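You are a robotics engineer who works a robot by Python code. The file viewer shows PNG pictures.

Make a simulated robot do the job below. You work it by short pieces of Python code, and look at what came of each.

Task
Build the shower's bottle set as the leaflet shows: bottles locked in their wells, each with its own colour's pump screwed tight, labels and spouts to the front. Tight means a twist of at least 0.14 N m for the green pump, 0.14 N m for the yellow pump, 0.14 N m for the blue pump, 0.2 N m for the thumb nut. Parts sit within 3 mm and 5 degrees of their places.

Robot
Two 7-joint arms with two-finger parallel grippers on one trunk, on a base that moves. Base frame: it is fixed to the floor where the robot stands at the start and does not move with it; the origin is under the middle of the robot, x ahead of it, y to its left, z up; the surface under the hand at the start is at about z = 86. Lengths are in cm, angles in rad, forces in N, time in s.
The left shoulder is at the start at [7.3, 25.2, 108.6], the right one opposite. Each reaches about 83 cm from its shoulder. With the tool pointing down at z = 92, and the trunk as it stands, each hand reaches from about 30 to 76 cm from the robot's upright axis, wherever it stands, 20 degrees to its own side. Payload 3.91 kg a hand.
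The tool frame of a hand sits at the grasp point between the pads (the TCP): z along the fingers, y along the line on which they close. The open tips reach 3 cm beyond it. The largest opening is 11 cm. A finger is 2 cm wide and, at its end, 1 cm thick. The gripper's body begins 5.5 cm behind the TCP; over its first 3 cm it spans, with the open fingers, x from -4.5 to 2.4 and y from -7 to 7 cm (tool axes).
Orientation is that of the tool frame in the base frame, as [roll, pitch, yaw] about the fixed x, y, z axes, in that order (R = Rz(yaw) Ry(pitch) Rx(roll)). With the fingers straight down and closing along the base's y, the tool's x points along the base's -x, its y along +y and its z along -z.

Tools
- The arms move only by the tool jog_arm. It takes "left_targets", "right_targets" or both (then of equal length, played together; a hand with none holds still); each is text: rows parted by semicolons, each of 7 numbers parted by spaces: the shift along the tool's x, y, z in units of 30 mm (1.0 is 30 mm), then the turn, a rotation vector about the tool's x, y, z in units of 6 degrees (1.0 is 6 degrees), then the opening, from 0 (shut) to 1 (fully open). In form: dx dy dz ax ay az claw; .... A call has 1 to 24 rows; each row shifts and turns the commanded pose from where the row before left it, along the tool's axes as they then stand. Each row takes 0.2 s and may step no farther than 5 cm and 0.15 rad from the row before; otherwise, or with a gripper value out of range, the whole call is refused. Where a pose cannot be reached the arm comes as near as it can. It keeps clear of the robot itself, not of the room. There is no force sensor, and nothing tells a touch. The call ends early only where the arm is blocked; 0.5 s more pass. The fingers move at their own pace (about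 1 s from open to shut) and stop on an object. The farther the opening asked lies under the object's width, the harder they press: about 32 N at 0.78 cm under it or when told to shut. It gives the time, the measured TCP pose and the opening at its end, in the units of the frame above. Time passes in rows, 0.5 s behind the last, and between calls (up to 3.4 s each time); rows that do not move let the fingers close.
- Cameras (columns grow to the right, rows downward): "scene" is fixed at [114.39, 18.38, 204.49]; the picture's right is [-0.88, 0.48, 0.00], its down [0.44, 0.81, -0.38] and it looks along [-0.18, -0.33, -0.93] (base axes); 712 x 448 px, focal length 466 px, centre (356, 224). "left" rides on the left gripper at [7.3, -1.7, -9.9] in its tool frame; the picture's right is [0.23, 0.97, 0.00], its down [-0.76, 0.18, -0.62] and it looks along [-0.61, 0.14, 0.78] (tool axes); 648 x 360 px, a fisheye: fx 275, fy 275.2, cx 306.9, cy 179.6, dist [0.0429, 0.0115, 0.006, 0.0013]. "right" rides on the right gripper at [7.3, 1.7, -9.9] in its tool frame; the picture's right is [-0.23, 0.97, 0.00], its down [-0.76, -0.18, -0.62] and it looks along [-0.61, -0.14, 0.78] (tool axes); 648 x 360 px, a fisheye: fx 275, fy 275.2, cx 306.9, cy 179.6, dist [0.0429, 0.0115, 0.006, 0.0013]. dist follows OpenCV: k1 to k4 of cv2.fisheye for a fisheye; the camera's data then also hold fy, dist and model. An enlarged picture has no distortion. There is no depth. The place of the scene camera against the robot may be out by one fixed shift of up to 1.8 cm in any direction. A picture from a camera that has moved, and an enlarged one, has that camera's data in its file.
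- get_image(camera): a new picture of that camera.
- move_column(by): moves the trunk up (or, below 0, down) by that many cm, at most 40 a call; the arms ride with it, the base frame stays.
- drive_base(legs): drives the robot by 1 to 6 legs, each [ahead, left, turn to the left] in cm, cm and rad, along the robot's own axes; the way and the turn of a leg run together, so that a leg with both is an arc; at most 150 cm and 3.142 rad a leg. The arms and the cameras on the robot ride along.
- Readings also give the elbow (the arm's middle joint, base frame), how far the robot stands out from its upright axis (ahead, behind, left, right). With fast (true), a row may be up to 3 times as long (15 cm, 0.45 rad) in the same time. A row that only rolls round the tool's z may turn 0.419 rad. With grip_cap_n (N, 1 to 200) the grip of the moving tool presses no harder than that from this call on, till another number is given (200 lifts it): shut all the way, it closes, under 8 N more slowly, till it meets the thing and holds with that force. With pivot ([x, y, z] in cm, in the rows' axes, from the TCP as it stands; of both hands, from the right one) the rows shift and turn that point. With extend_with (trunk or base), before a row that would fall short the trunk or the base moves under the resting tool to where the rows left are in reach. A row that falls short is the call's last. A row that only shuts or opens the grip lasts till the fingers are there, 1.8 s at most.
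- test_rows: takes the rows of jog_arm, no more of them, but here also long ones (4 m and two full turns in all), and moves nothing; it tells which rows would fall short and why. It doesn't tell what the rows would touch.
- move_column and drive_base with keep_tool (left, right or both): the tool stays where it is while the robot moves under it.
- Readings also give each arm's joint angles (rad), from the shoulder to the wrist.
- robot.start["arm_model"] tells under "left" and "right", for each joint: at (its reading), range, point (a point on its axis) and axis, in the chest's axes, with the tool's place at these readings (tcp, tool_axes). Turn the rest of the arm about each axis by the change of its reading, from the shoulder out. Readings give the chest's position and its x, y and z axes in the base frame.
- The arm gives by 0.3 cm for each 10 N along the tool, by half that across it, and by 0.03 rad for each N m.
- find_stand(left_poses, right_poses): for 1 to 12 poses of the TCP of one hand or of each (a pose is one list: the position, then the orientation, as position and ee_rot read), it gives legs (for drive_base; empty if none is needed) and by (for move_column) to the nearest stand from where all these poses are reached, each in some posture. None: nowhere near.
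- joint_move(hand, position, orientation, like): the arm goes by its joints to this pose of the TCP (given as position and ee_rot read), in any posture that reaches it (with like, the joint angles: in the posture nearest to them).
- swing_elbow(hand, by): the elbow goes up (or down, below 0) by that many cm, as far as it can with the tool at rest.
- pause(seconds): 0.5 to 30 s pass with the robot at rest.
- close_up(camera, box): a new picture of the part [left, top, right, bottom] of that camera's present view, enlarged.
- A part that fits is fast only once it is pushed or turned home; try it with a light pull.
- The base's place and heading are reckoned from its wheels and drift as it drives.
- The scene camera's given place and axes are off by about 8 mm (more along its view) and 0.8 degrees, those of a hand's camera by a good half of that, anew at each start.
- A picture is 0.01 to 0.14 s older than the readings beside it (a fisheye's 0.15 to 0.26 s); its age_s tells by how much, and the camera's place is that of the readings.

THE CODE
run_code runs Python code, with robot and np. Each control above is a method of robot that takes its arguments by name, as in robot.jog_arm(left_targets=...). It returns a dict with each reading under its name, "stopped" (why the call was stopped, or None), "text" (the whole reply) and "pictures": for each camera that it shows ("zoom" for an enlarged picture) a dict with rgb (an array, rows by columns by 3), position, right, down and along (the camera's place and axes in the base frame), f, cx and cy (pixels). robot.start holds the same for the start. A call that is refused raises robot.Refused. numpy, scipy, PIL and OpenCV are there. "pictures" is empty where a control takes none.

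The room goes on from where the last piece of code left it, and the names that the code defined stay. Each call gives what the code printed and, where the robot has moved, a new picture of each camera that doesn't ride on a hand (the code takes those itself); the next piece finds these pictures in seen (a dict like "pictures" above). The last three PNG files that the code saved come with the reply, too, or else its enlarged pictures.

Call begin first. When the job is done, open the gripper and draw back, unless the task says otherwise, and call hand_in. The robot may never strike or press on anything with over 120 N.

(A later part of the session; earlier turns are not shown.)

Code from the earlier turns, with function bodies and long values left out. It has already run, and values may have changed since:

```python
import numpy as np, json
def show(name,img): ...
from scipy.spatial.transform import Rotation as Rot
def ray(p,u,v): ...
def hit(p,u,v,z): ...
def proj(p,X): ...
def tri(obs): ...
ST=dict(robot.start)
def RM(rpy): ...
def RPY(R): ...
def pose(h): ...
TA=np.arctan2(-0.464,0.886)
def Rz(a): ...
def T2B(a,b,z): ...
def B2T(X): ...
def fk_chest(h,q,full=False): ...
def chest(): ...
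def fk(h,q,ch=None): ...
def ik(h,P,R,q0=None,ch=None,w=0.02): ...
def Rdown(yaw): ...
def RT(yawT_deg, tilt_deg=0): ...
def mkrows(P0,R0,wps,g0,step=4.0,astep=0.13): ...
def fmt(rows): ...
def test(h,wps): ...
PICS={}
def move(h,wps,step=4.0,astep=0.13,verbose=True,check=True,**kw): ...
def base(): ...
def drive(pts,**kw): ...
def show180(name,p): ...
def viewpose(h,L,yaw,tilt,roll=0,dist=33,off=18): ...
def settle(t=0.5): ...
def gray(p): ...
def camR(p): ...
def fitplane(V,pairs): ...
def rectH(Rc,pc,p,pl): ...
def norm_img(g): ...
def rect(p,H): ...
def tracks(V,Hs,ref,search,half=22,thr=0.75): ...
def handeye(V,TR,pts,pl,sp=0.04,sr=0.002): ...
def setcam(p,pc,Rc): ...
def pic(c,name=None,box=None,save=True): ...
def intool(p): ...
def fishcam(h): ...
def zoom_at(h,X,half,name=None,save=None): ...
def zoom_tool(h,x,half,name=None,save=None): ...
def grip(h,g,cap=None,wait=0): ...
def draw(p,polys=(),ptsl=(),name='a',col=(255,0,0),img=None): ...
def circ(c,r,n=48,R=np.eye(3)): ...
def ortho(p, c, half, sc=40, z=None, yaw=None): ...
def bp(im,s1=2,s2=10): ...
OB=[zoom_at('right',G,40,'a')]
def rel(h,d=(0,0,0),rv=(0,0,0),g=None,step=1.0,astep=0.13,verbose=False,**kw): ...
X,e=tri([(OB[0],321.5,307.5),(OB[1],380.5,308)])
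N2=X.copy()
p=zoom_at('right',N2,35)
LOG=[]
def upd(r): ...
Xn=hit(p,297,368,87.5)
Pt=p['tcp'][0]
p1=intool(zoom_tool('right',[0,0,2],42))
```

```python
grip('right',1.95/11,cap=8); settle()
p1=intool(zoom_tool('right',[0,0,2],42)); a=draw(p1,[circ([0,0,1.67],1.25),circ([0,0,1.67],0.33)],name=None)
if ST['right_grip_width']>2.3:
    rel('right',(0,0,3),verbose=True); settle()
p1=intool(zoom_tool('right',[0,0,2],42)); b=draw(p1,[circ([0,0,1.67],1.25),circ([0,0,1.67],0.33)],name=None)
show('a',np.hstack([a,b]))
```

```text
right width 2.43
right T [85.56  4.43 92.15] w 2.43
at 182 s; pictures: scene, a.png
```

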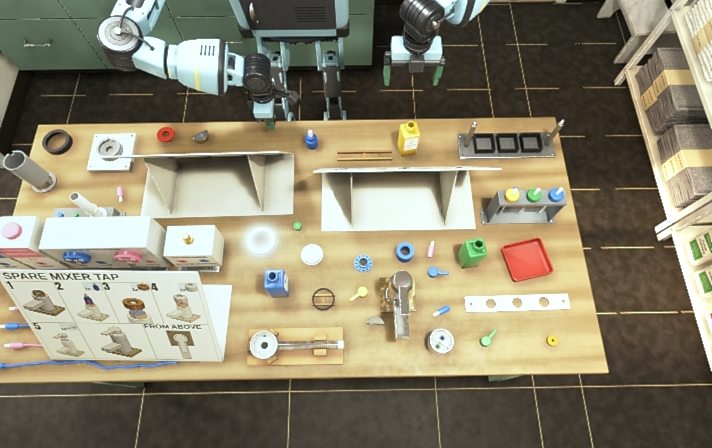

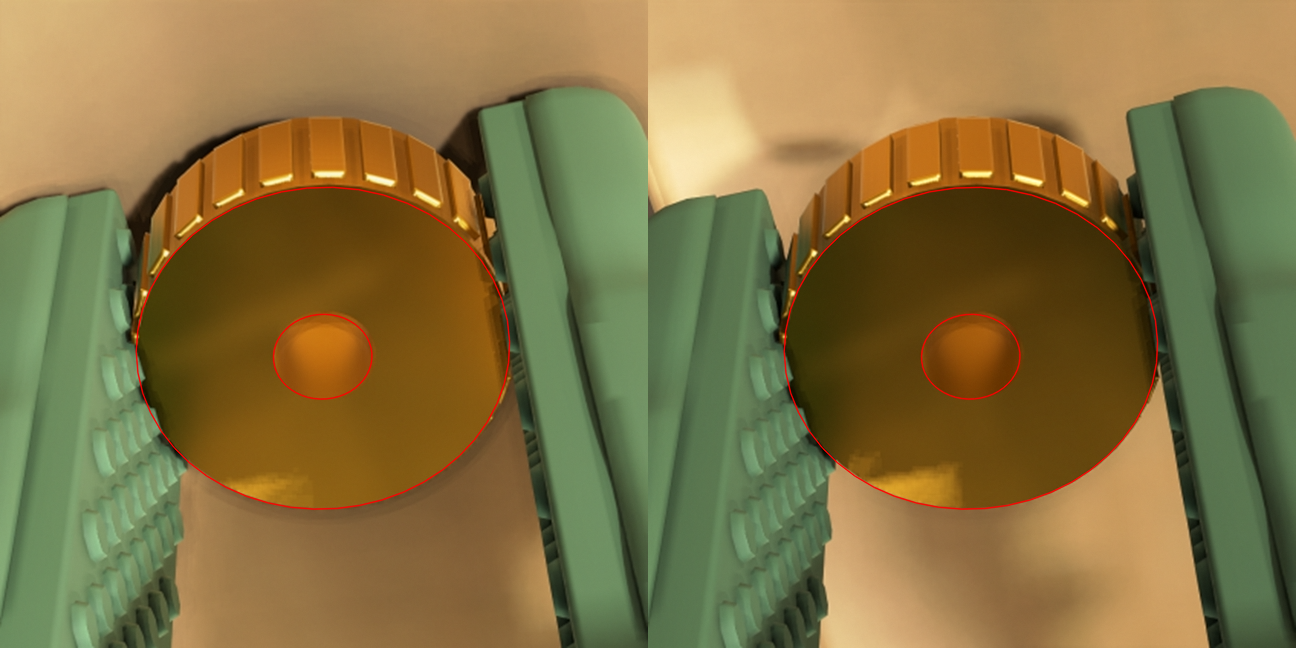

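```python
move('right',[(T2B(88,6,104),RT(20,0)),(T2B(100,6,116),RT(90,0))],step=3)
OB=[PICS['c']] if False else []
YB=T2B(46,13,95)
for (a,b,z,yaw,tl,n) in [(46,8,108,90,0,'a'),(42,13,108,0,0,'b'),(51,12,108,170,0,'c')]:
    move('left',[(T2B(a,b,z),RT(yaw,tl))]); settle()
    OB.append(zoom_at('left',YB,75,n))
```

```text
right T [ 99.79   5.89 116.05] err [-0.24 -0.    0.05] rot [0.12 0.23 0.3 ] w 2.43 q [2.053, 0.857, -1.508, 2.119, -1.29, 1.698, -1.854]
left T [ 46.12   8.19 108.16] err [0.2  0.11 0.16] rot [0.05 0.34 0.01] w 11.0 q [2.079, 1.182, -1.805, 2.049, 1.679, -1.553, 0.848]
left T [ 41.95  12.96 107.79] err [-0.06 -0.01 -0.21] rot [ 0.13 -0.07 -0.41] w 11.0 q [2.049, 1.143, -1.801, 1.819, 1.672, -1.545, -0.923]
left T [ 50.93  12.04 108.24] err [-0.05  0.07  0.24] rot [-0.37 -0.15  0.05] w 11.0 q [2.131, 0.979, -1.887, 1.929, 1.737, -1.473, 2.3]
at 196 s; pictures: scene, a.png, b.png, c.png
```

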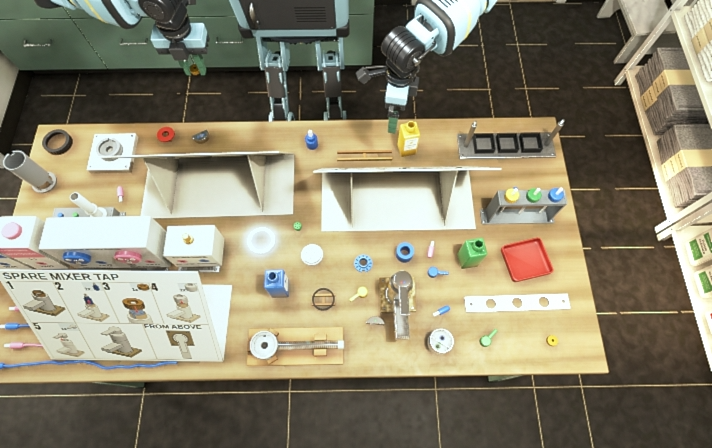

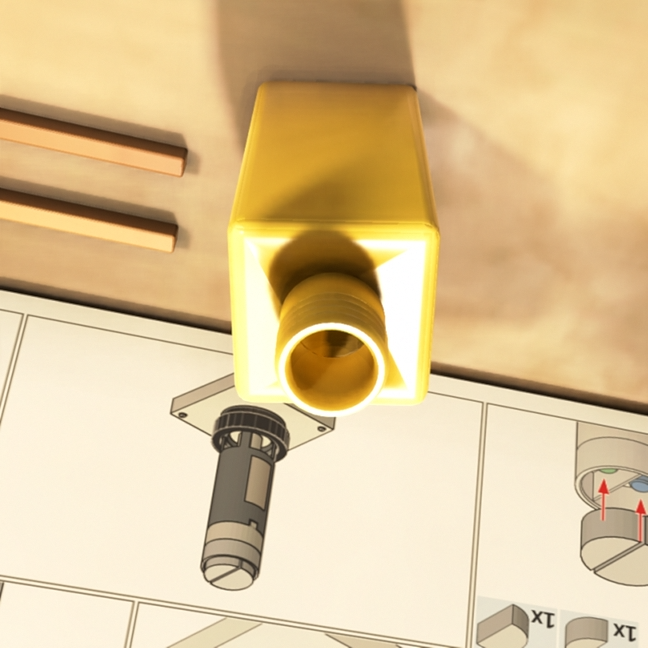

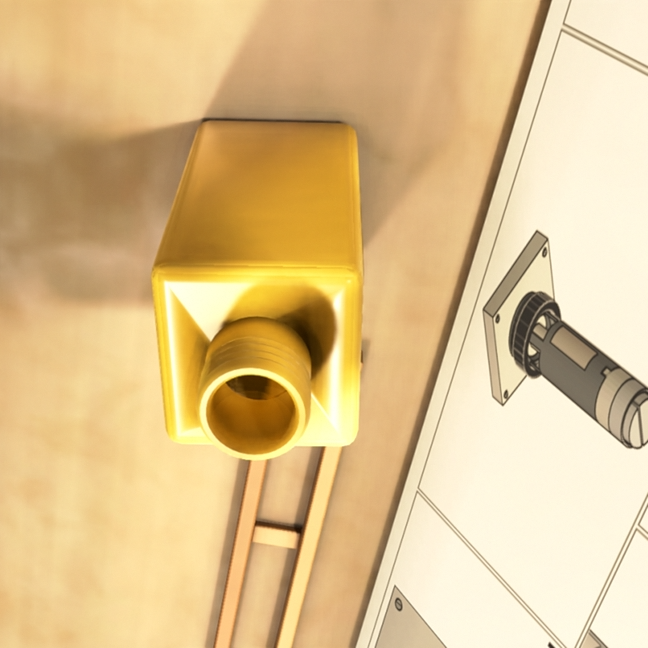

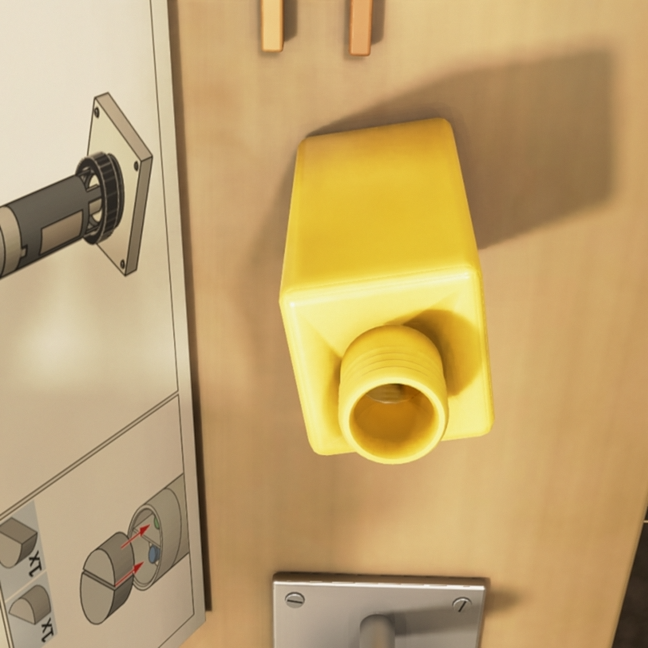

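```python
X,e=tri([(OB[0],332,370),(OB[1],253,413),(OB[2],393,420)]); print(B2T(X),e)
p=OB[1]
print('neck outer',np.linalg.norm(hit(p,199,413,X[2])-hit(p,307,413,X[2])),'inner',np.linalg.norm(hit(p,208,413,X[2])-hit(p,298,413,X[2])))
for p,pts_ in zip(OB,[[(262,82),(412,85)],[(207,120),(350,122)],[(305,138),(443,118)]]):
    A,B=[B2T(hit(p,u,v,86.05)) for u,v in pts_]; d=B-A; n=np.array([-d[1],d[0],0])/np.linalg.norm(d)
    print(A,B,np.degrees(np.arctan2(d[1],d[0])),abs((B2T(X)-A)@n))
for p,pts_ in zip(OB,[[(235,221),(432,224)],[(160,264),(355,267)],[(286,288),(470,264)]]):
    for z in (94.5,95,95.5):
        A,B=[B2T(hit(p,u,v,z)) for u,v in pts_]; d=B-A; n=np.array([-d[1],d[0],0])/np.linalg.norm(d)
        print(z,np.degrees(np.arctan2(d[1],d[0])).round(1),abs((B2T(X)-A)@n).round(2),end=' | ')
    print()
YBX=X
show('a',np.hstack([ortho(p,X,4,55,z=95) for p in OB]))
```

```text
[46.2  11.57 98.6 ] [0.02, 0.05, 0.07]
neck outer 2.265503990964834 inner 1.8879198920311329
[48.76  9.91 86.05] [44.57  9.   86.05] -167.75820798853604 2.1658671124834874
[44.42  9.21 86.05] [43.55 13.22 86.05] 102.25411365288899 2.234180974676547
[47.98 13.91 86.05] [48.78  9.89 86.05] -78.64722660717423 2.205168180008043
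94.5 -167.6 1.49 | 95 -167.6 1.69 | 95.5 -167.6 1.9 | 
94.5 102.0 1.5 | 95 102.0 1.71 | 95.5 102.0 1.92 | 
94.5 -78.9 1.47 | 95 -78.9 1.7 | 95.5 -78.9 1.93 |
at 196 s; pictures: a.png
```

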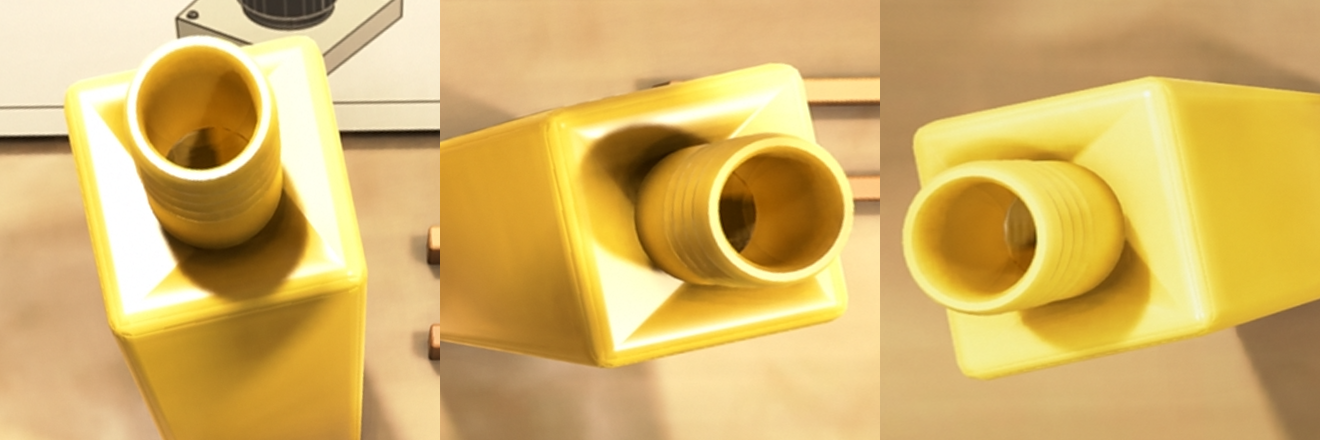

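```python
def bottle_lines(c,yaw,z0,w=2.2,hs=10.15,hn=12.6):
    R=Rz(yaw); out=[]
    sq=np.array([[w,w,0],[-w,w,0],[-w,-w,0],[w,-w,0],[w,w,0]])@R.T+[c[0],c[1],z0]
    out+= [sq,sq+[0,0,hs]]+[[a,a+[0,0,hs]] for a in sq[:4]]+[circ([c[0],c[1],z0+hn],1.14)]
    return out
move('left',[(np.r_[YBX[:2],104.5],RT(192.1,0),0.65)]); settle()
p=zoom_at('left',np.r_[YBX[:2],95],75); a=draw(p,bottle_lines(YBX,TA+np.radians(12.1),86),name='a')
```

```text
left T [ 46.08  11.65 104.55] err [-0.06  0.12  0.05] rot [ 0.   -0.12  0.07] w 7.18 q [2.077, 1.091, -1.923, 1.925, 1.656, -1.428, 2.58]
at 198 s; pictures: scene, a.png
```

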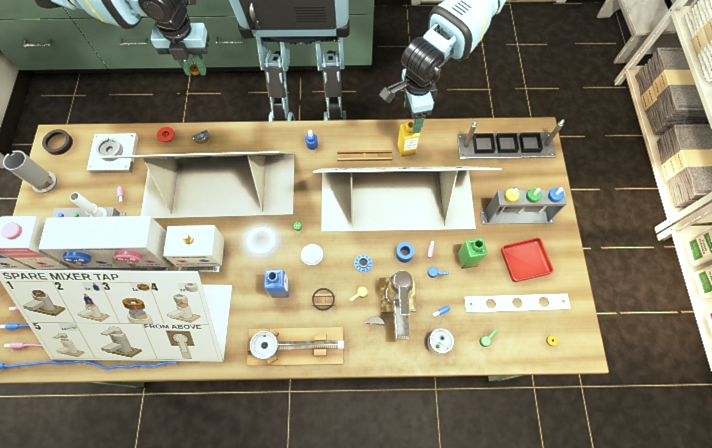

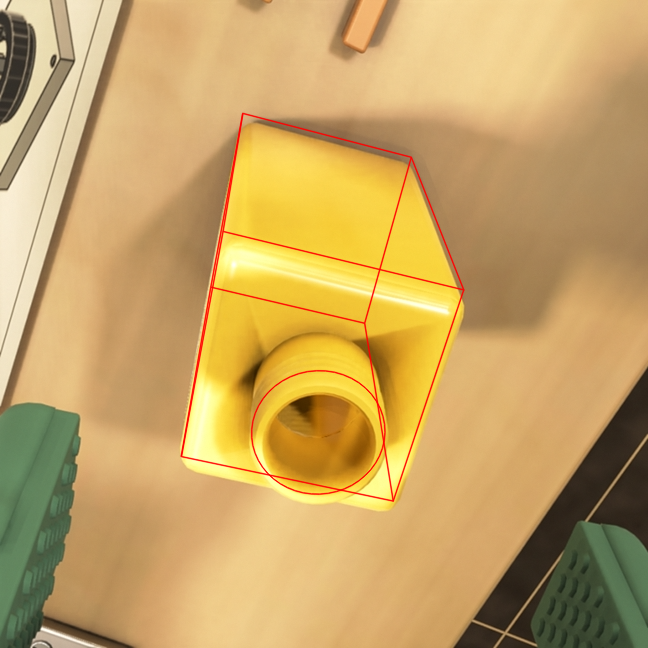

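```python
print(len(LOG))
for l in LOG[-16:]:
    ch=(np.array(l['chest position']),np.array(l['chest axes']).T)
    s=''
    for h in ['left','right']:
        P,R=fk(h,l[h+'_joint angles'],ch)
        s+=' '+str((np.array(l[h+'_position'])-P).round(2))+str(np.degrees(Rot.from_matrix(RM(l[h+'_ee_rot'])@R.T).as_rotvec()).round(2))
    print(l['time'],s,l['chest position'],l['right_joint angles'])
X,e=tri([(OB[0],332,370),(OB[1],253,413),(OB[2],393,420),(p,320,443)]); print(B2T(X),e)
```

```text
20
178.6  [ 0.03 -0.16  0.04][-0.04  0.02 -0.06] [-0.02  0.09  0.05][-0.06  0.17 -0.08] [78.27, -90.4, 124.19] [1.641, 0.38, -1.888, 1.927, -1.85, 1.276, 0.051]
179.2  [ 0.03 -0.16  0.04][-0.04  0.02 -0.06] [-0.02  0.09  0.06][-0.06  0.17 -0.08] [78.27, -90.4, 124.19] [1.641, 0.38, -1.888, 1.927, -1.85, 1.276, 0.051]
179.7  [ 0.03 -0.16  0.04][-0.04  0.02 -0.06] [-0.02  0.09  0.06][-0.06  0.17 -0.08] [78.27, -90.4, 124.19] [1.641, 0.38, -1.888, 1.927, -1.85, 1.276, 0.051]
180.3  [ 0.03 -0.16  0.04][-0.04  0.02 -0.06] [-0.02  0.09  0.06][-0.06  0.17 -0.08] [78.27, -90.4, 124.19] [1.641, 0.38, -1.888, 1.927, -1.85, 1.276, 0.051]
180.8  [ 0.03 -0.16  0.04][-0.04  0.02 -0.06] [-0.02  0.09  0.06][-0.06  0.17 -0.08] [78.27, -90.4, 124.19] [1.641, 0.38, -1.888, 1.927, -1.85, 1.276, 0.051]
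181.8  [ 0.03 -0.16  0.04][-0.04  0.02 -0.06] [0.05 0.01 0.05][ 0.02  0.1  -0.2 ] [78.27, -90.4, 124.19] [1.688, 0.398, -1.85, 1.97, -1.796, 1.316, 0.052]
182.3  [ 0.03 -0.16  0.04][-0.04  0.02 -0.06] [0.01 0.04 0.04][ 0.    0.24 -0.2 ] [78.27, -90.4, 124.19] [1.688, 0.398, -1.85, 1.97, -1.796, 1.318, 0.052]
185.8  [ 0.03 -0.02 -0.11][-0.03  0.07 -0.04] [0.01 0.1  0.07][-0.02  0.18 -0.04] [78.25, -90.5, 124.27] [2.053, 0.857, -1.508, 2.119, -1.29, 1.698, -1.854]
186.6  [ 0.12 -0.02  0.02][ 0.04  0.1  -0.14] [0.03 0.14 0.06][ 0.04 -0.08  0.02] [78.27, -90.49, 124.27] [2.053, 0.857, -1.508, 2.121, -1.29, 1.698, -1.85]
187.1  [0.02 0.03 0.02][ 0.04  0.03 -0.01] [0.03 0.15 0.05][ 0.03 -0.07  0.02] [78.25, -90.5, 124.27] [2.053, 0.857, -1.508, 2.121, -1.29, 1.698, -1.85]
190.2  [-0.09 -0.01 -0.15][-0.02  0.06  0.  ] [0.03 0.14 0.06][ 0.04 -0.08  0.02] [78.25, -90.51, 124.27] [2.053, 0.857, -1.508, 2.121, -1.29, 1.698, -1.85]
190.7  [-0.08 -0.02 -0.14][0.06 0.08 0.17] [0.03 0.14 0.06][ 0.04 -0.08  0.02] [78.25, -90.5, 124.27] [2.053, 0.857, -1.508, 2.121, -1.29, 1.698, -1.85]
195.7  [-0.08  0.05  0.03][-0.01 -0.08  0.1 ] [-0.09  0.01 -0.04][ 0.14 -0.01  0.1 ] [78.31, -90.41, 124.22] [2.058, 0.857, -1.506, 2.121, -1.288, 1.702, -1.848]
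196.2  [-0.01 -0.02 -0.05][ 0.02 -0.05  0.11] [-0.08  0.   -0.05][ 0.05 -0.02  0.03] [78.31, -90.4, 124.22] [2.058, 0.857, -1.504, 2.122, -1.288, 1.702, -1.848]
197.2  [-0.13  0.04 -0.09][-0.01  0.03  0.05] [-0.11  0.04 -0.05][ 0.11 -0.1   0.13] [78.27, -90.39, 124.22] [2.058, 0.859, -1.504, 2.122, -1.286, 1.702, -1.848]
197.7  [-0.11 -0.01 -0.16][-0.1  -0.07 -0.06] [-0.07  0.   -0.06][ 0.05 -0.01  0.03] [78.29, -90.39, 124.22] [2.058, 0.857, -1.504, 2.122, -1.288, 1.702, -1.848]
[46.17 11.54 98.66] [0.03, 0.08, 0.07, 0.09]
at 198 s; pictures: none, as the robot has not moved
```

```python
YBX=X
d=hit(p,320,443,98.65)-p['tcp'][0]; print(d)
rel('left',(d[0],d[1],0),g=0.58); rel('left',(0,0,95-104.55),step=2,verbose=True)
grip('left',4.7/11); grip('left',3.8/11,cap=6); grip('left',3.2/11,cap=18); settle()
p=intool(zoom_tool('left',[0,0,1.5],100)); 
def bottle_tool(zb,dx=0,dy=0,w=2.2):
    return [np.array(a)*[1,1,-1]+[0,0,zb] for a in bottle_lines([dx,dy],0,0,w)]
a=draw(p,bottle_tool(9.0),name=None)
rel('left',(0,0,4),step=1.5,verbose=True); settle()
p=intool(zoom_tool('left',[0,0,1.5],100)); b=draw(p,bottle_tool(9.0),name=None); show('a',np.hstack([a,b]))
```

```text
[-0.08 -0.01 -5.93]
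left T [45.9  11.49 95.08] w 6.39
left width 4.7
left width 4.6
left width 4.56
left T [46.03 11.58 99.08] w 4.56
at 203 s; pictures: scene, a.png
```

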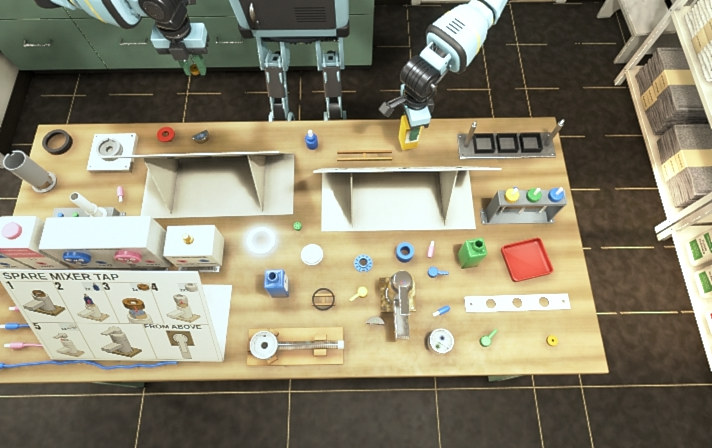

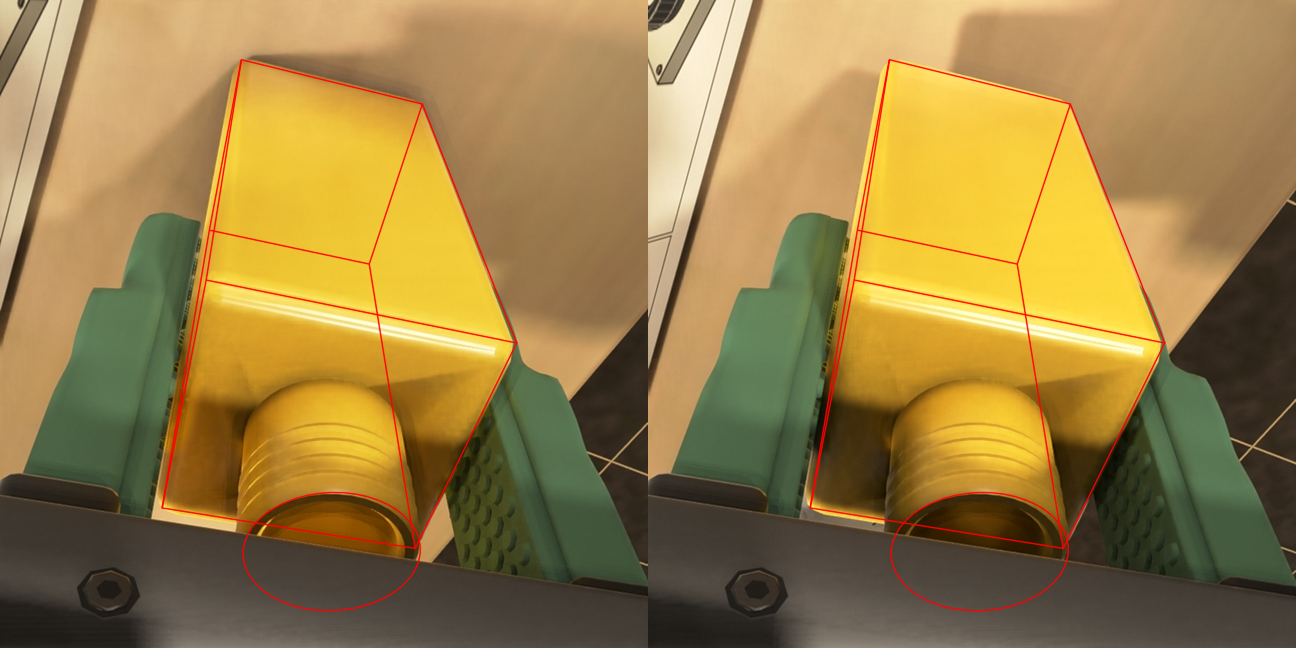

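```python
move('left',[(T2B(46,8,112),RT(192,0)),(T2B(56,4,114),RT(96,0)),(T2B(56,4,114),RT(0,0))],step=3)
r=drive([(24,-30)])
for h in ['left','right']: print(h,B2T(pose(h)[0]))
p=pic('right'); p=pic('left')
```

```text
left T [ 56.04   4.1  113.88] err [ 0.09  0.07 -0.12] rot [-0.11 -0.01  0.39] w 4.56 q [2.11, 0.993, -1.599, 2.21, 1.84, -1.651, -0.349]
base [ 23.4 -30.   90.4] stopped None stands out [41.3, 28.0, 58.0, 54.9]
left [ -0.8    5.37 113.88]
right [ 43.     7.07 115.97]
at 216 s; pictures: scene, right.png, left.png
```

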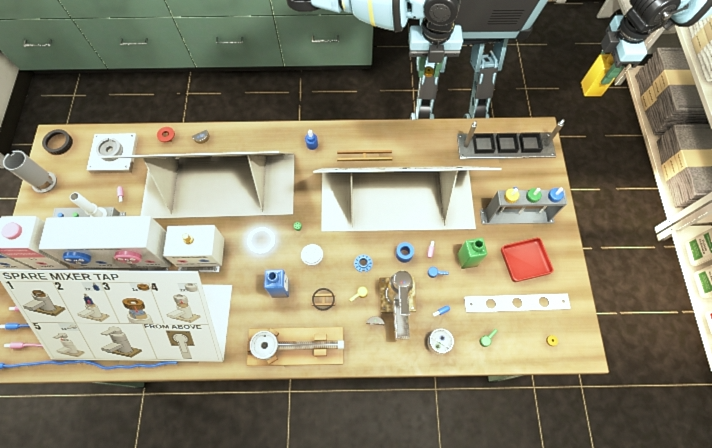

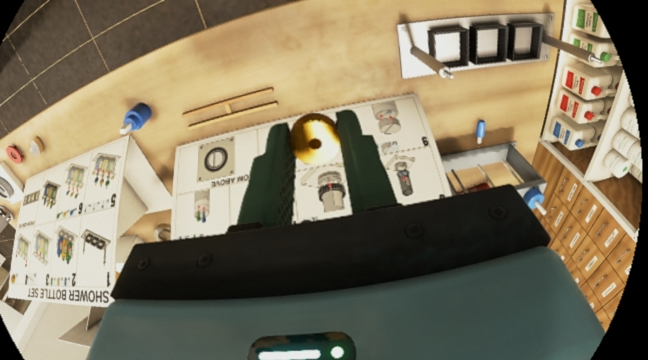

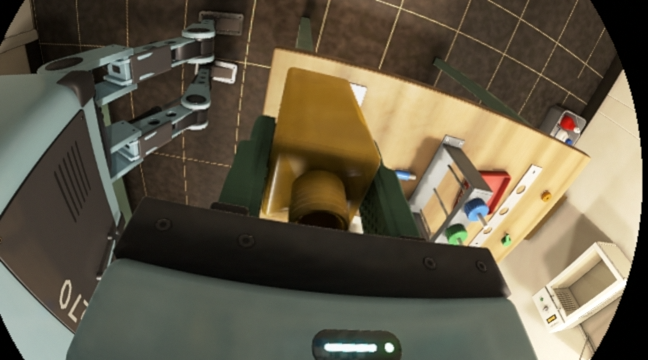

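```python
move('right',[(T2B(42,9,100),RT(90,0)),(T2B(42,9,91),RT(90,0),None,2)]); settle()
p=pic('right','a',[180,0,460,230])
z=pose('right')[0][2]
rel('right',(0,0,89.2-z),step=0.6,verbose=True); settle()
b=draw(intool(zoom_tool('right',[0,0,2],42)),[circ([0,0,1.67],1.25),circ([0,0,1.67],0.33)],name='b')
```

```text
right T [42.07  8.92 91.11] err [ 0.03 -0.11  0.11] rot [ 0.07  0.   -0.1 ] w 2.43 q [1.63, 0.787, -1.784, 2.025, -1.841, 1.325, -1.852]
right T [42.14  8.76 89.14] w 2.43
at 220 s; pictures: scene, a.png, b.png
```

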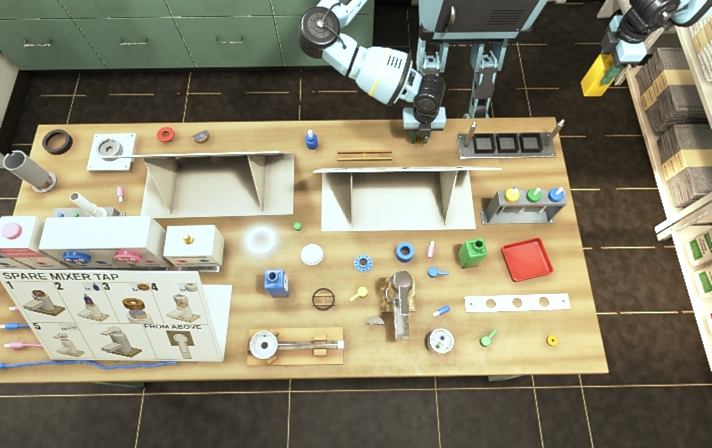

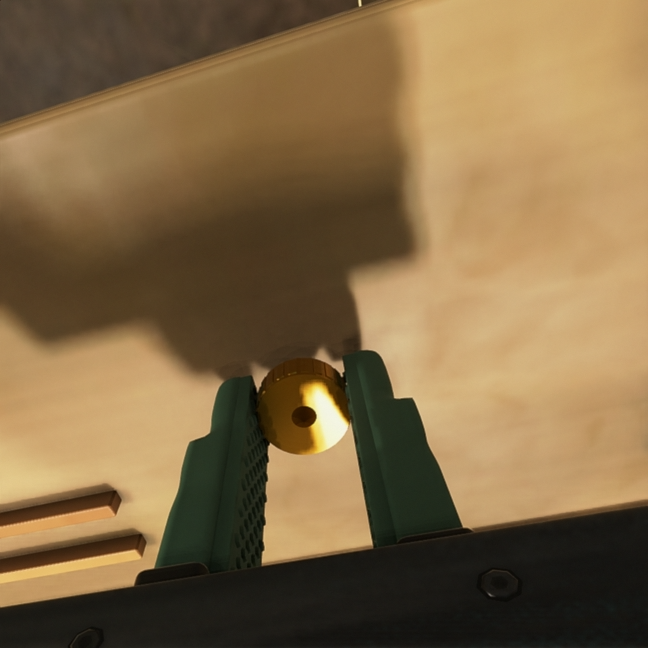

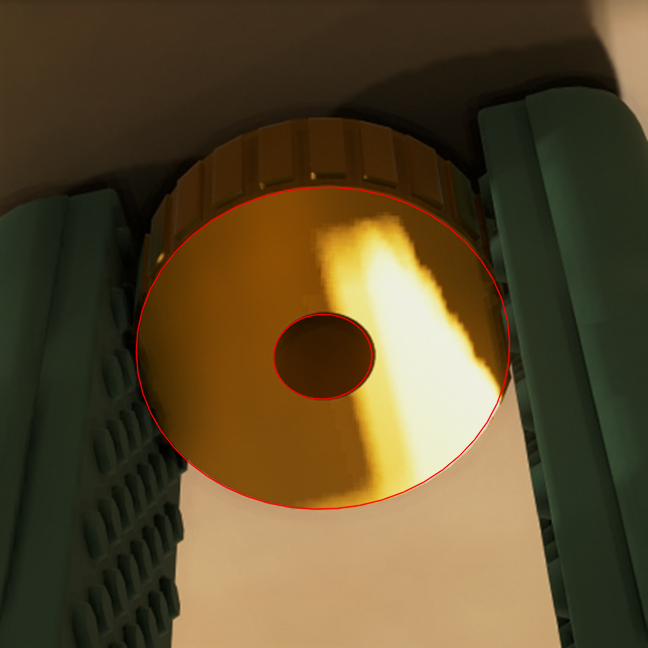

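```python
grip('right',2.9/11); grip('right',4/11); settle()
a=draw(intool(zoom_tool('right',[0,0,2],42)),[circ([0,0,1.67],1.25),circ([0,0,1.67],0.33)],name=None)
rel('right',(0,0,4),step=1.5); 
move('right',[(T2B(42,9,106),RT(90,0),1.0)])
move('left',[(T2B(-12,4,114),RT(0,0))])
J=T2B(16,11.5,88)
OB=[]
move('right',[(T2B(17,11,110),RT(90,0))]); settle()
OB.append(zoom_at('right',J,130,'b'))
move('right',[(T2B(17,4,108),RT(90,12))]); settle()
OB.append(zoom_at('right',J,130,'c'))
show('a',a)
```

```text
right width 2.9
right width 4.02
right T [ 41.84   8.98 106.05] err [-0.15  0.06  0.05] rot [-0.11  0.29 -0.1 ] w 11.02 q [1.874, 0.82, -1.6, 2.103, -1.518, 1.562, -1.854]
left T [-12.03   3.98 113.81] err [-0.04 -0.   -0.19] rot [-0.11  0.12  0.28] w 4.56 q [2.087, 1.332, -1.559, 2.204, 1.798, -1.759, -0.675]
right T [ 16.93  10.73 109.79] err [-0.18 -0.21 -0.21] rot [-0.17 -0.34  0.41] w 11.02 q [1.936, 0.059, -1.559, 1.559, -1.443, 1.597, -1.644]
right T [ 17.08   4.1  108.03] err [0.11 0.05 0.03] rot [-0.01 -0.09 -0.24] w 11.02 q [1.979, 0.063, -1.62, 1.918, -1.625, 1.538, -1.274]
at 229 s; pictures: scene, b.png, c.png, a.png
```

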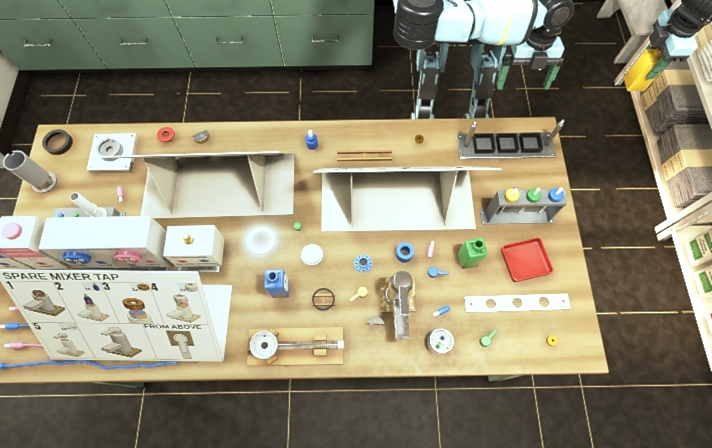

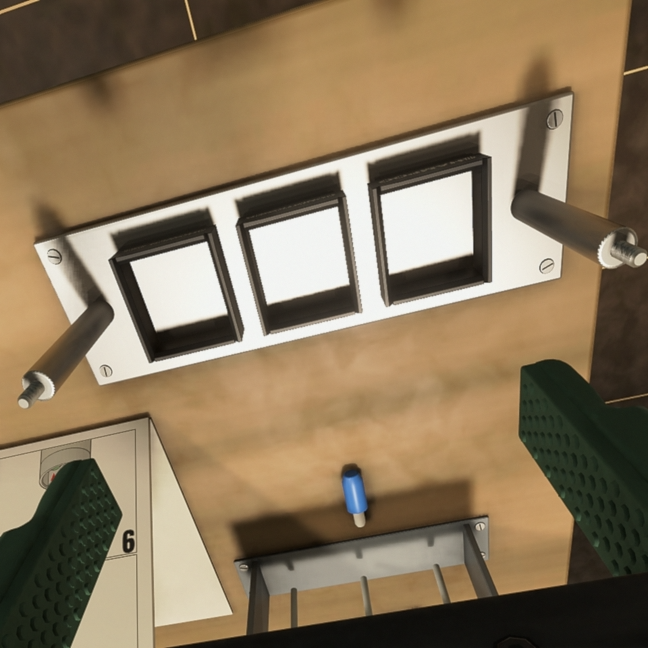

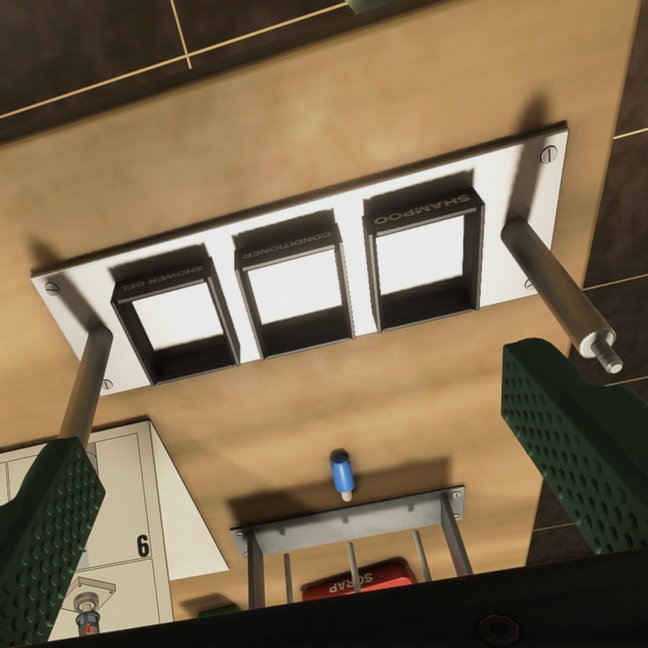

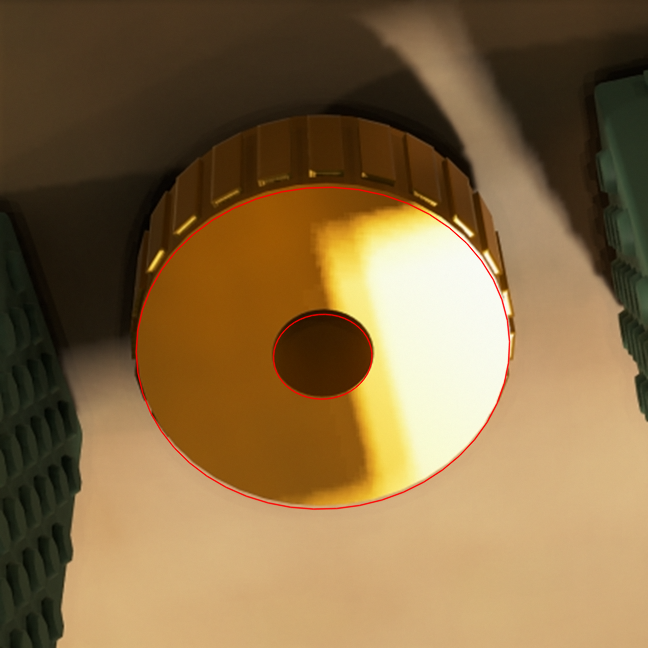

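```python
move('right',[(T2B(22,12,110),RT(130,0))]); settle()
OB.append(zoom_at('right',J,130,'a'))
move('right',[(T2B(16,11,110),RT(40,0)),(T2B(14,12,110),RT(-30,0))]); settle()
OB.append(zoom_at('right',J,130,'b'))
move('right',[(T2B(16,15,110),RT(-90,0))]); settle()
OB.append(zoom_at('right',J,130,'c'))
```

```text
right T [ 22.16  11.87 110.04] err [ 0.08 -0.19  0.04] rot [0.01 0.21 0.35] w 11.02 q [1.93, 0.215, -1.55, 1.669, -1.445, 1.602, -2.382]
right T [ 13.88  12.09 109.94] err [-0.06  0.13 -0.06] rot [ 0.04 -0.49 -0.49] w 11.02 q [2.058, -0.047, -1.709, 1.408, -1.304, 1.475, 0.389]
right T [ 15.99  15.04 110.1 ] err [0.01 0.04 0.1 ] rot [-0.02 -0.03  0.04] w 11.02 q [2.096, -0.014, -1.784, 1.358, -1.239, 1.431, 1.319]
at 239 s; pictures: scene, a.png, b.png, c.png
```

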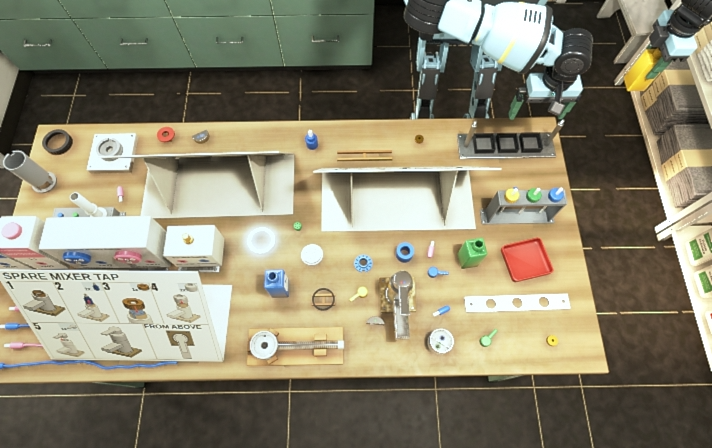

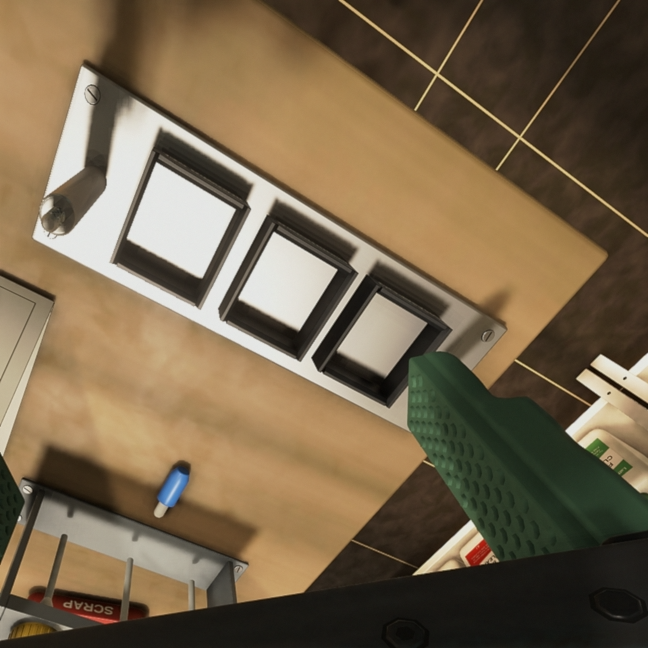

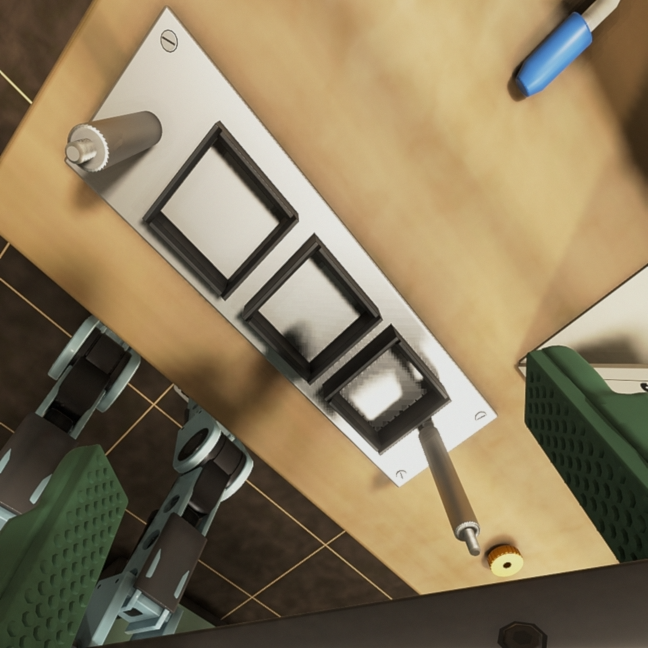

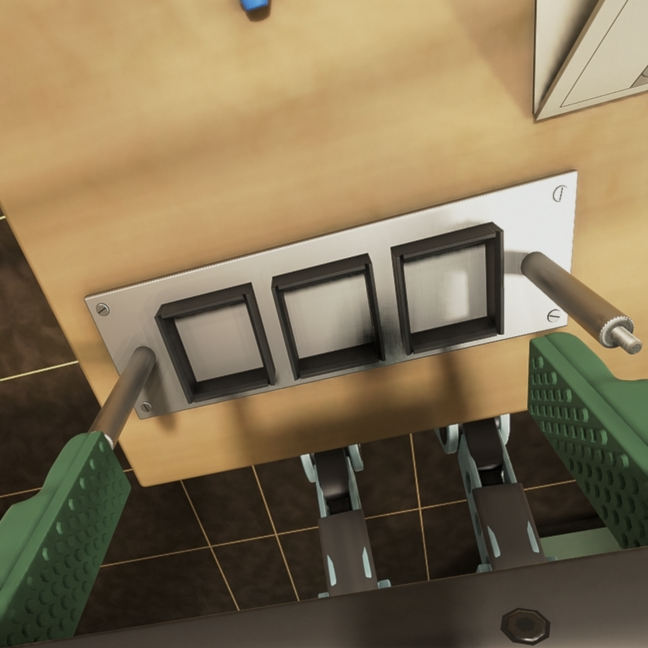

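```python
F={
 'sFL':[(0,555,119),(1,548,154),(2,487,335.5),(4,146,407)],
 'sBL':[(0,546.5,266),(3,169,41),(4,102.5,309.5)],
 'sFR':[(0,54.5,256.5),(1,51.5,289),(2,92.5,95),(3,401.5,475),(4,554,316)],
 'sBR':[(0,106,371),(3,480,415.5),(4,559.5,194)],
 'tipL':[(0,638,259),(1,614,367),(3,73.5,153)],
 'tipR':[(0,24,403),(3,475,551),(4,634,347)],
 'w2FL':[(0,345,193),(1,342,240),(3,243,318)],
 'w2BR':[(0,265,335),(1,261,359),(2,219,319),(3,382,319),(4,370,259)],
 'w2BL':[(0,361,312),(1,355,337),(2,301,361),(3,314,234),(4,271,284)],
 'w2FR':[(0,236,224),(1,234,266),(2,268,217),(3,310,384),(4,385,360)],
}
FX={}
for k,v in F.items():
    X,e=tri([(OB[i],u,w) for i,u,w in v]); FX[k]=X; print(k,B2T(X),e)
JC=np.mean([FX[k] for k in ['sFL','sBL','sFR','sBR']],0); d=FX['sFR']+FX['sBR']-FX['sFL']-FX['sBL']; JY=np.arctan2(d[1],d[0])
print(B2T(JC),np.degrees(JY-TA))
def J2B(x,y,z): return np.r_[(JC+Rz(JY)@np.array([x,y,0.]))[:2],z]
def B2J(X): v=Rz(-JY)@(np.array(X)-JC); return np.array([v[0],v[1],X[2]])
for k in FX: print(k,B2J(FX[k]))
show('a',np.vstack([ortho(OB[i],JC,(15,5),42,z=86.5,yaw=JY) for i in (0,4)]))
show('b',np.vstack([ortho(OB[i],JC,(15,5),42,z=88.6,yaw=JY) for i in (0,4)]))
```

```text
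sFL [ 3.59  7.4  86.76] [0.15, 0.05, 0.16, 0.12]
sBL [ 3.58 13.97 87.1 ] [0.02, 0.04, 0.05]
sFR [29.65  7.61 86.84] [0.13, 0.07, 0.07, 0.02, 0.09]
sBR [29.42 14.19 87.01] [0.03, 0.08, 0.08]
tipL [ 4.85 10.72 98.92] [0.1, 0.06, 0.05]
tipR [28.2  10.94 99.03] [0.03, 0.06, 0.04]
w2FL [13.86  7.98 88.82] [0.05, 0.03, 0.04]
w2BR [19.32 13.63 88.65] [0.14, 0.03, 0.13, 0.1, 0.05]
w2BL [13.75 13.62 88.53] [0.12, 0.07, 0.05, 0.21, 0.1]
w2FR [19.43  8.01 88.6 ] [0.19, 0.06, 0.28, 0.01, 0.19]
[16.56 10.79 86.93] 0.4817885646037608
sFL [-13.    -3.28  86.76]
sBL [-12.95   3.28  87.1 ]
sFR [13.06 -3.29 86.84]
sBR [12.89  3.29 87.01]
tipL [-11.71   0.03  98.92]
tipR [11.64  0.05 99.03]
w2FL [-2.72 -2.79 88.82]
w2BR [ 2.78  2.81 88.65]
w2BL [-2.78  2.85 88.53]
w2FR [ 2.84 -2.81 88.6 ]
at 239 s; pictures: a.png, b.png
```

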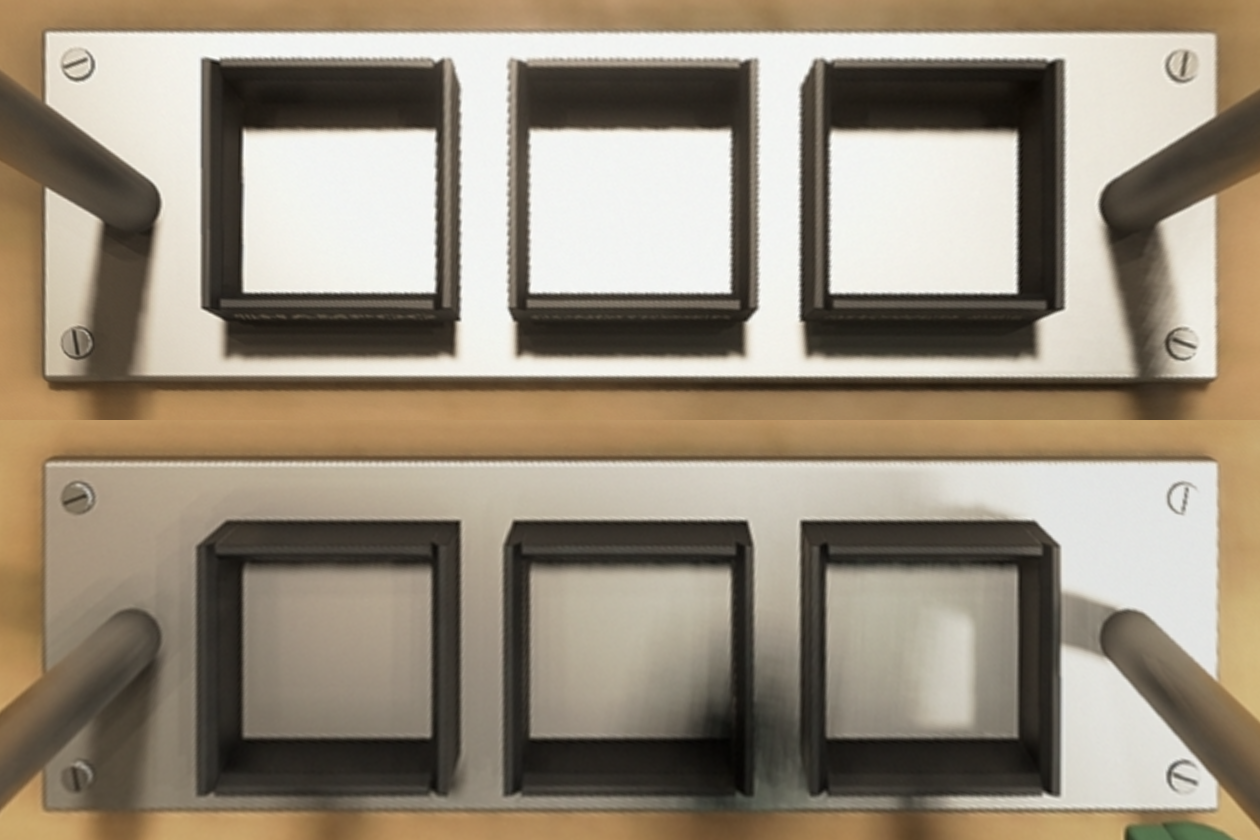

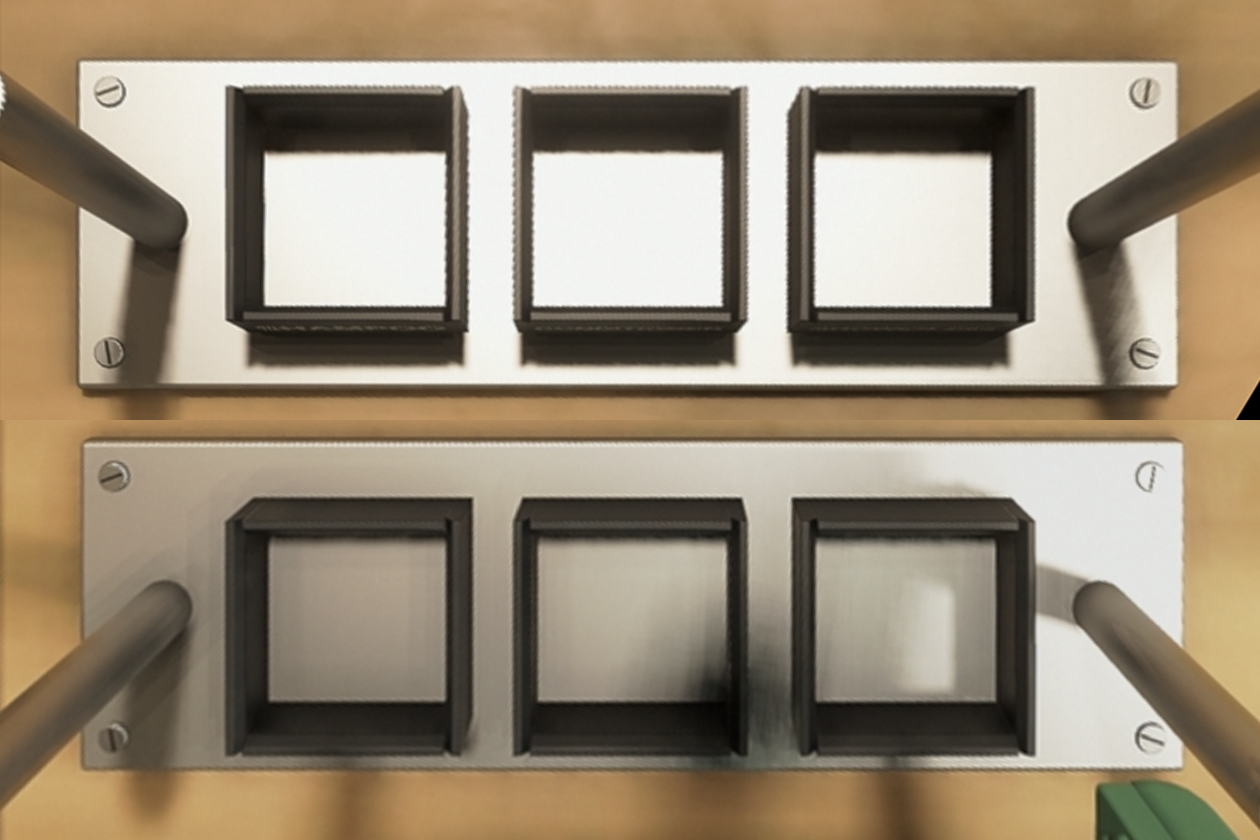

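```python
def RJ(yaw_deg,tilt=0): return RT(np.degrees(JY-TA)+yaw_deg,tilt)
def sqJ(x,z,w): return np.array([J2B(x+a*w,b*w,z) for a,b in [(1,1),(-1,1),(-1,-1),(1,-1),(1,1)]])
PITCH=6.85
def wells(): return [sqJ(x,88.6,2.78) for x in(-PITCH,0,PITCH)]
move('right',[(T2B(28,10,111),RT(20,0)),(T2B(42,6,111),RT(120,0))],verbose=False)
move('right',[(T2B(36,2,101),RT(145,25))])
move('left',[(J2B(0,0,113),RJ(0))]); move('left',[(J2B(0,0,99.5),RJ(0))],step=2.5); settle()
p=zoom_at('left',J2B(-2.8,0,89),50); draw(p,wells(),name='a')
p=zoom_at('right',J2B(0,0,89),40); draw(p,wells(),name='b')
```

```text
right T [ 36.09   2.04 100.96] err [ 0.1  -0.01 -0.04] rot [-0.33 -0.02 -0.38] w 11.02 q [1.677, 0.929, -1.651, 2.501, -2.035, 1.182, -2.45]
left T [ 16.51  10.64 113.05] err [-0.12 -0.11  0.05] rot [-0.11 -0.01 -0.09] w 4.56 q [2.049, 0.431, -1.602, 1.85, 1.806, -1.578, -0.152]
left T [16.56 10.91 99.53] err [0.05 0.1  0.03] rot [ 0.41 -0.15 -0.15] w 4.56 q [1.862, 0.419, -1.78, 1.873, 1.555, -1.375, -0.117]
at 252 s; pictures: scene, a.png, b.png
```

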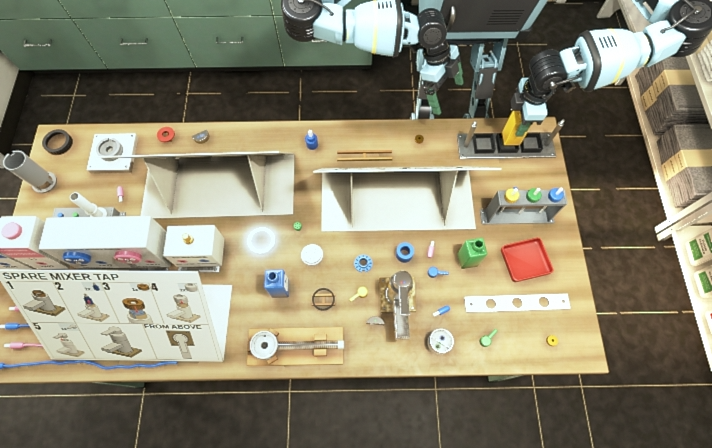

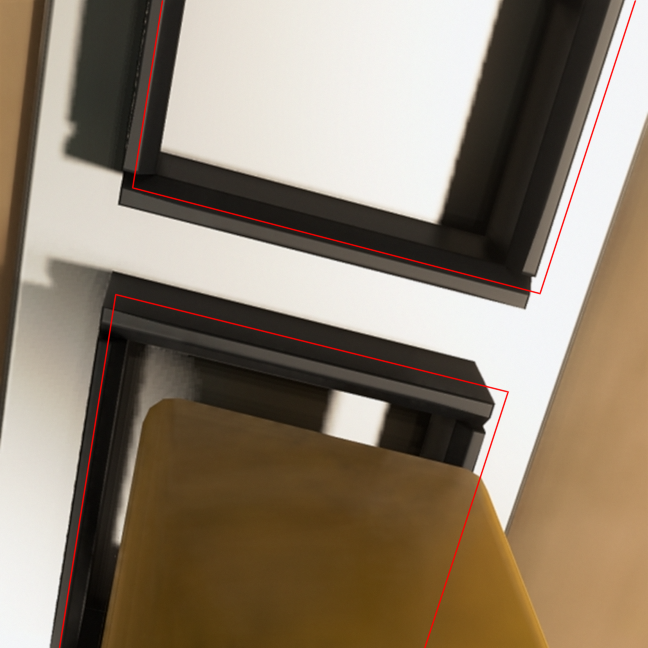

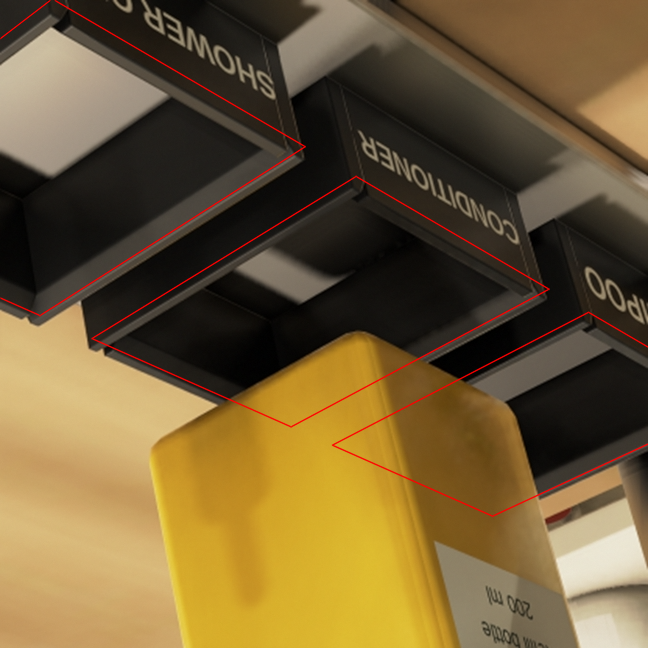

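```python
pl_=PICS['a']
def welloff(p,c1,c2,c3,c4,x0):
    A=[B2J(hit(p,u,v,88.6)) for u,v in (c1,c2,c3,c4)]; print(np.array(A))
    return np.mean(A,0)[:2]-[x0,0]
o=welloff(pl_,(103,308),(494,404),(119,204),(526,308),-PITCH/2); 
Pt,Rt=pl_['tcp']; bb=B2J(Pt+Rt@[0,0,9.05]); print('offset',o,'bottle bottom',bb, np.degrees(Rot.from_matrix(Rt@RJ(0).T).as_rotvec()))
d=Rz(JY)@np.r_[o-bb[:2],0]; print(d)
rel('left',d); rel('left',(0,0,-1.45),verbose=True); settle()
p=zoom_at('left',J2B(-2.8,0,89),50,'a'); q=zoom_at('right',J2B(0,0,89),40,'b')
```

```text
[[  9.08   5.23  88.6 ]
 [-15.31  -0.36  88.6 ]
 [ 10.2    0.1   88.6 ]
 [-12.39  -5.49  88.6 ]]
offset [ 1.32 -0.13] bottle bottom [  5.6    1.15 100.92] [  0.23  -0.07 129.67]
[-4.39  0.82  0.  ]
left T [12.27  9.53 98.06] w 4.56
at 255 s; pictures: scene, a.png, b.png
```

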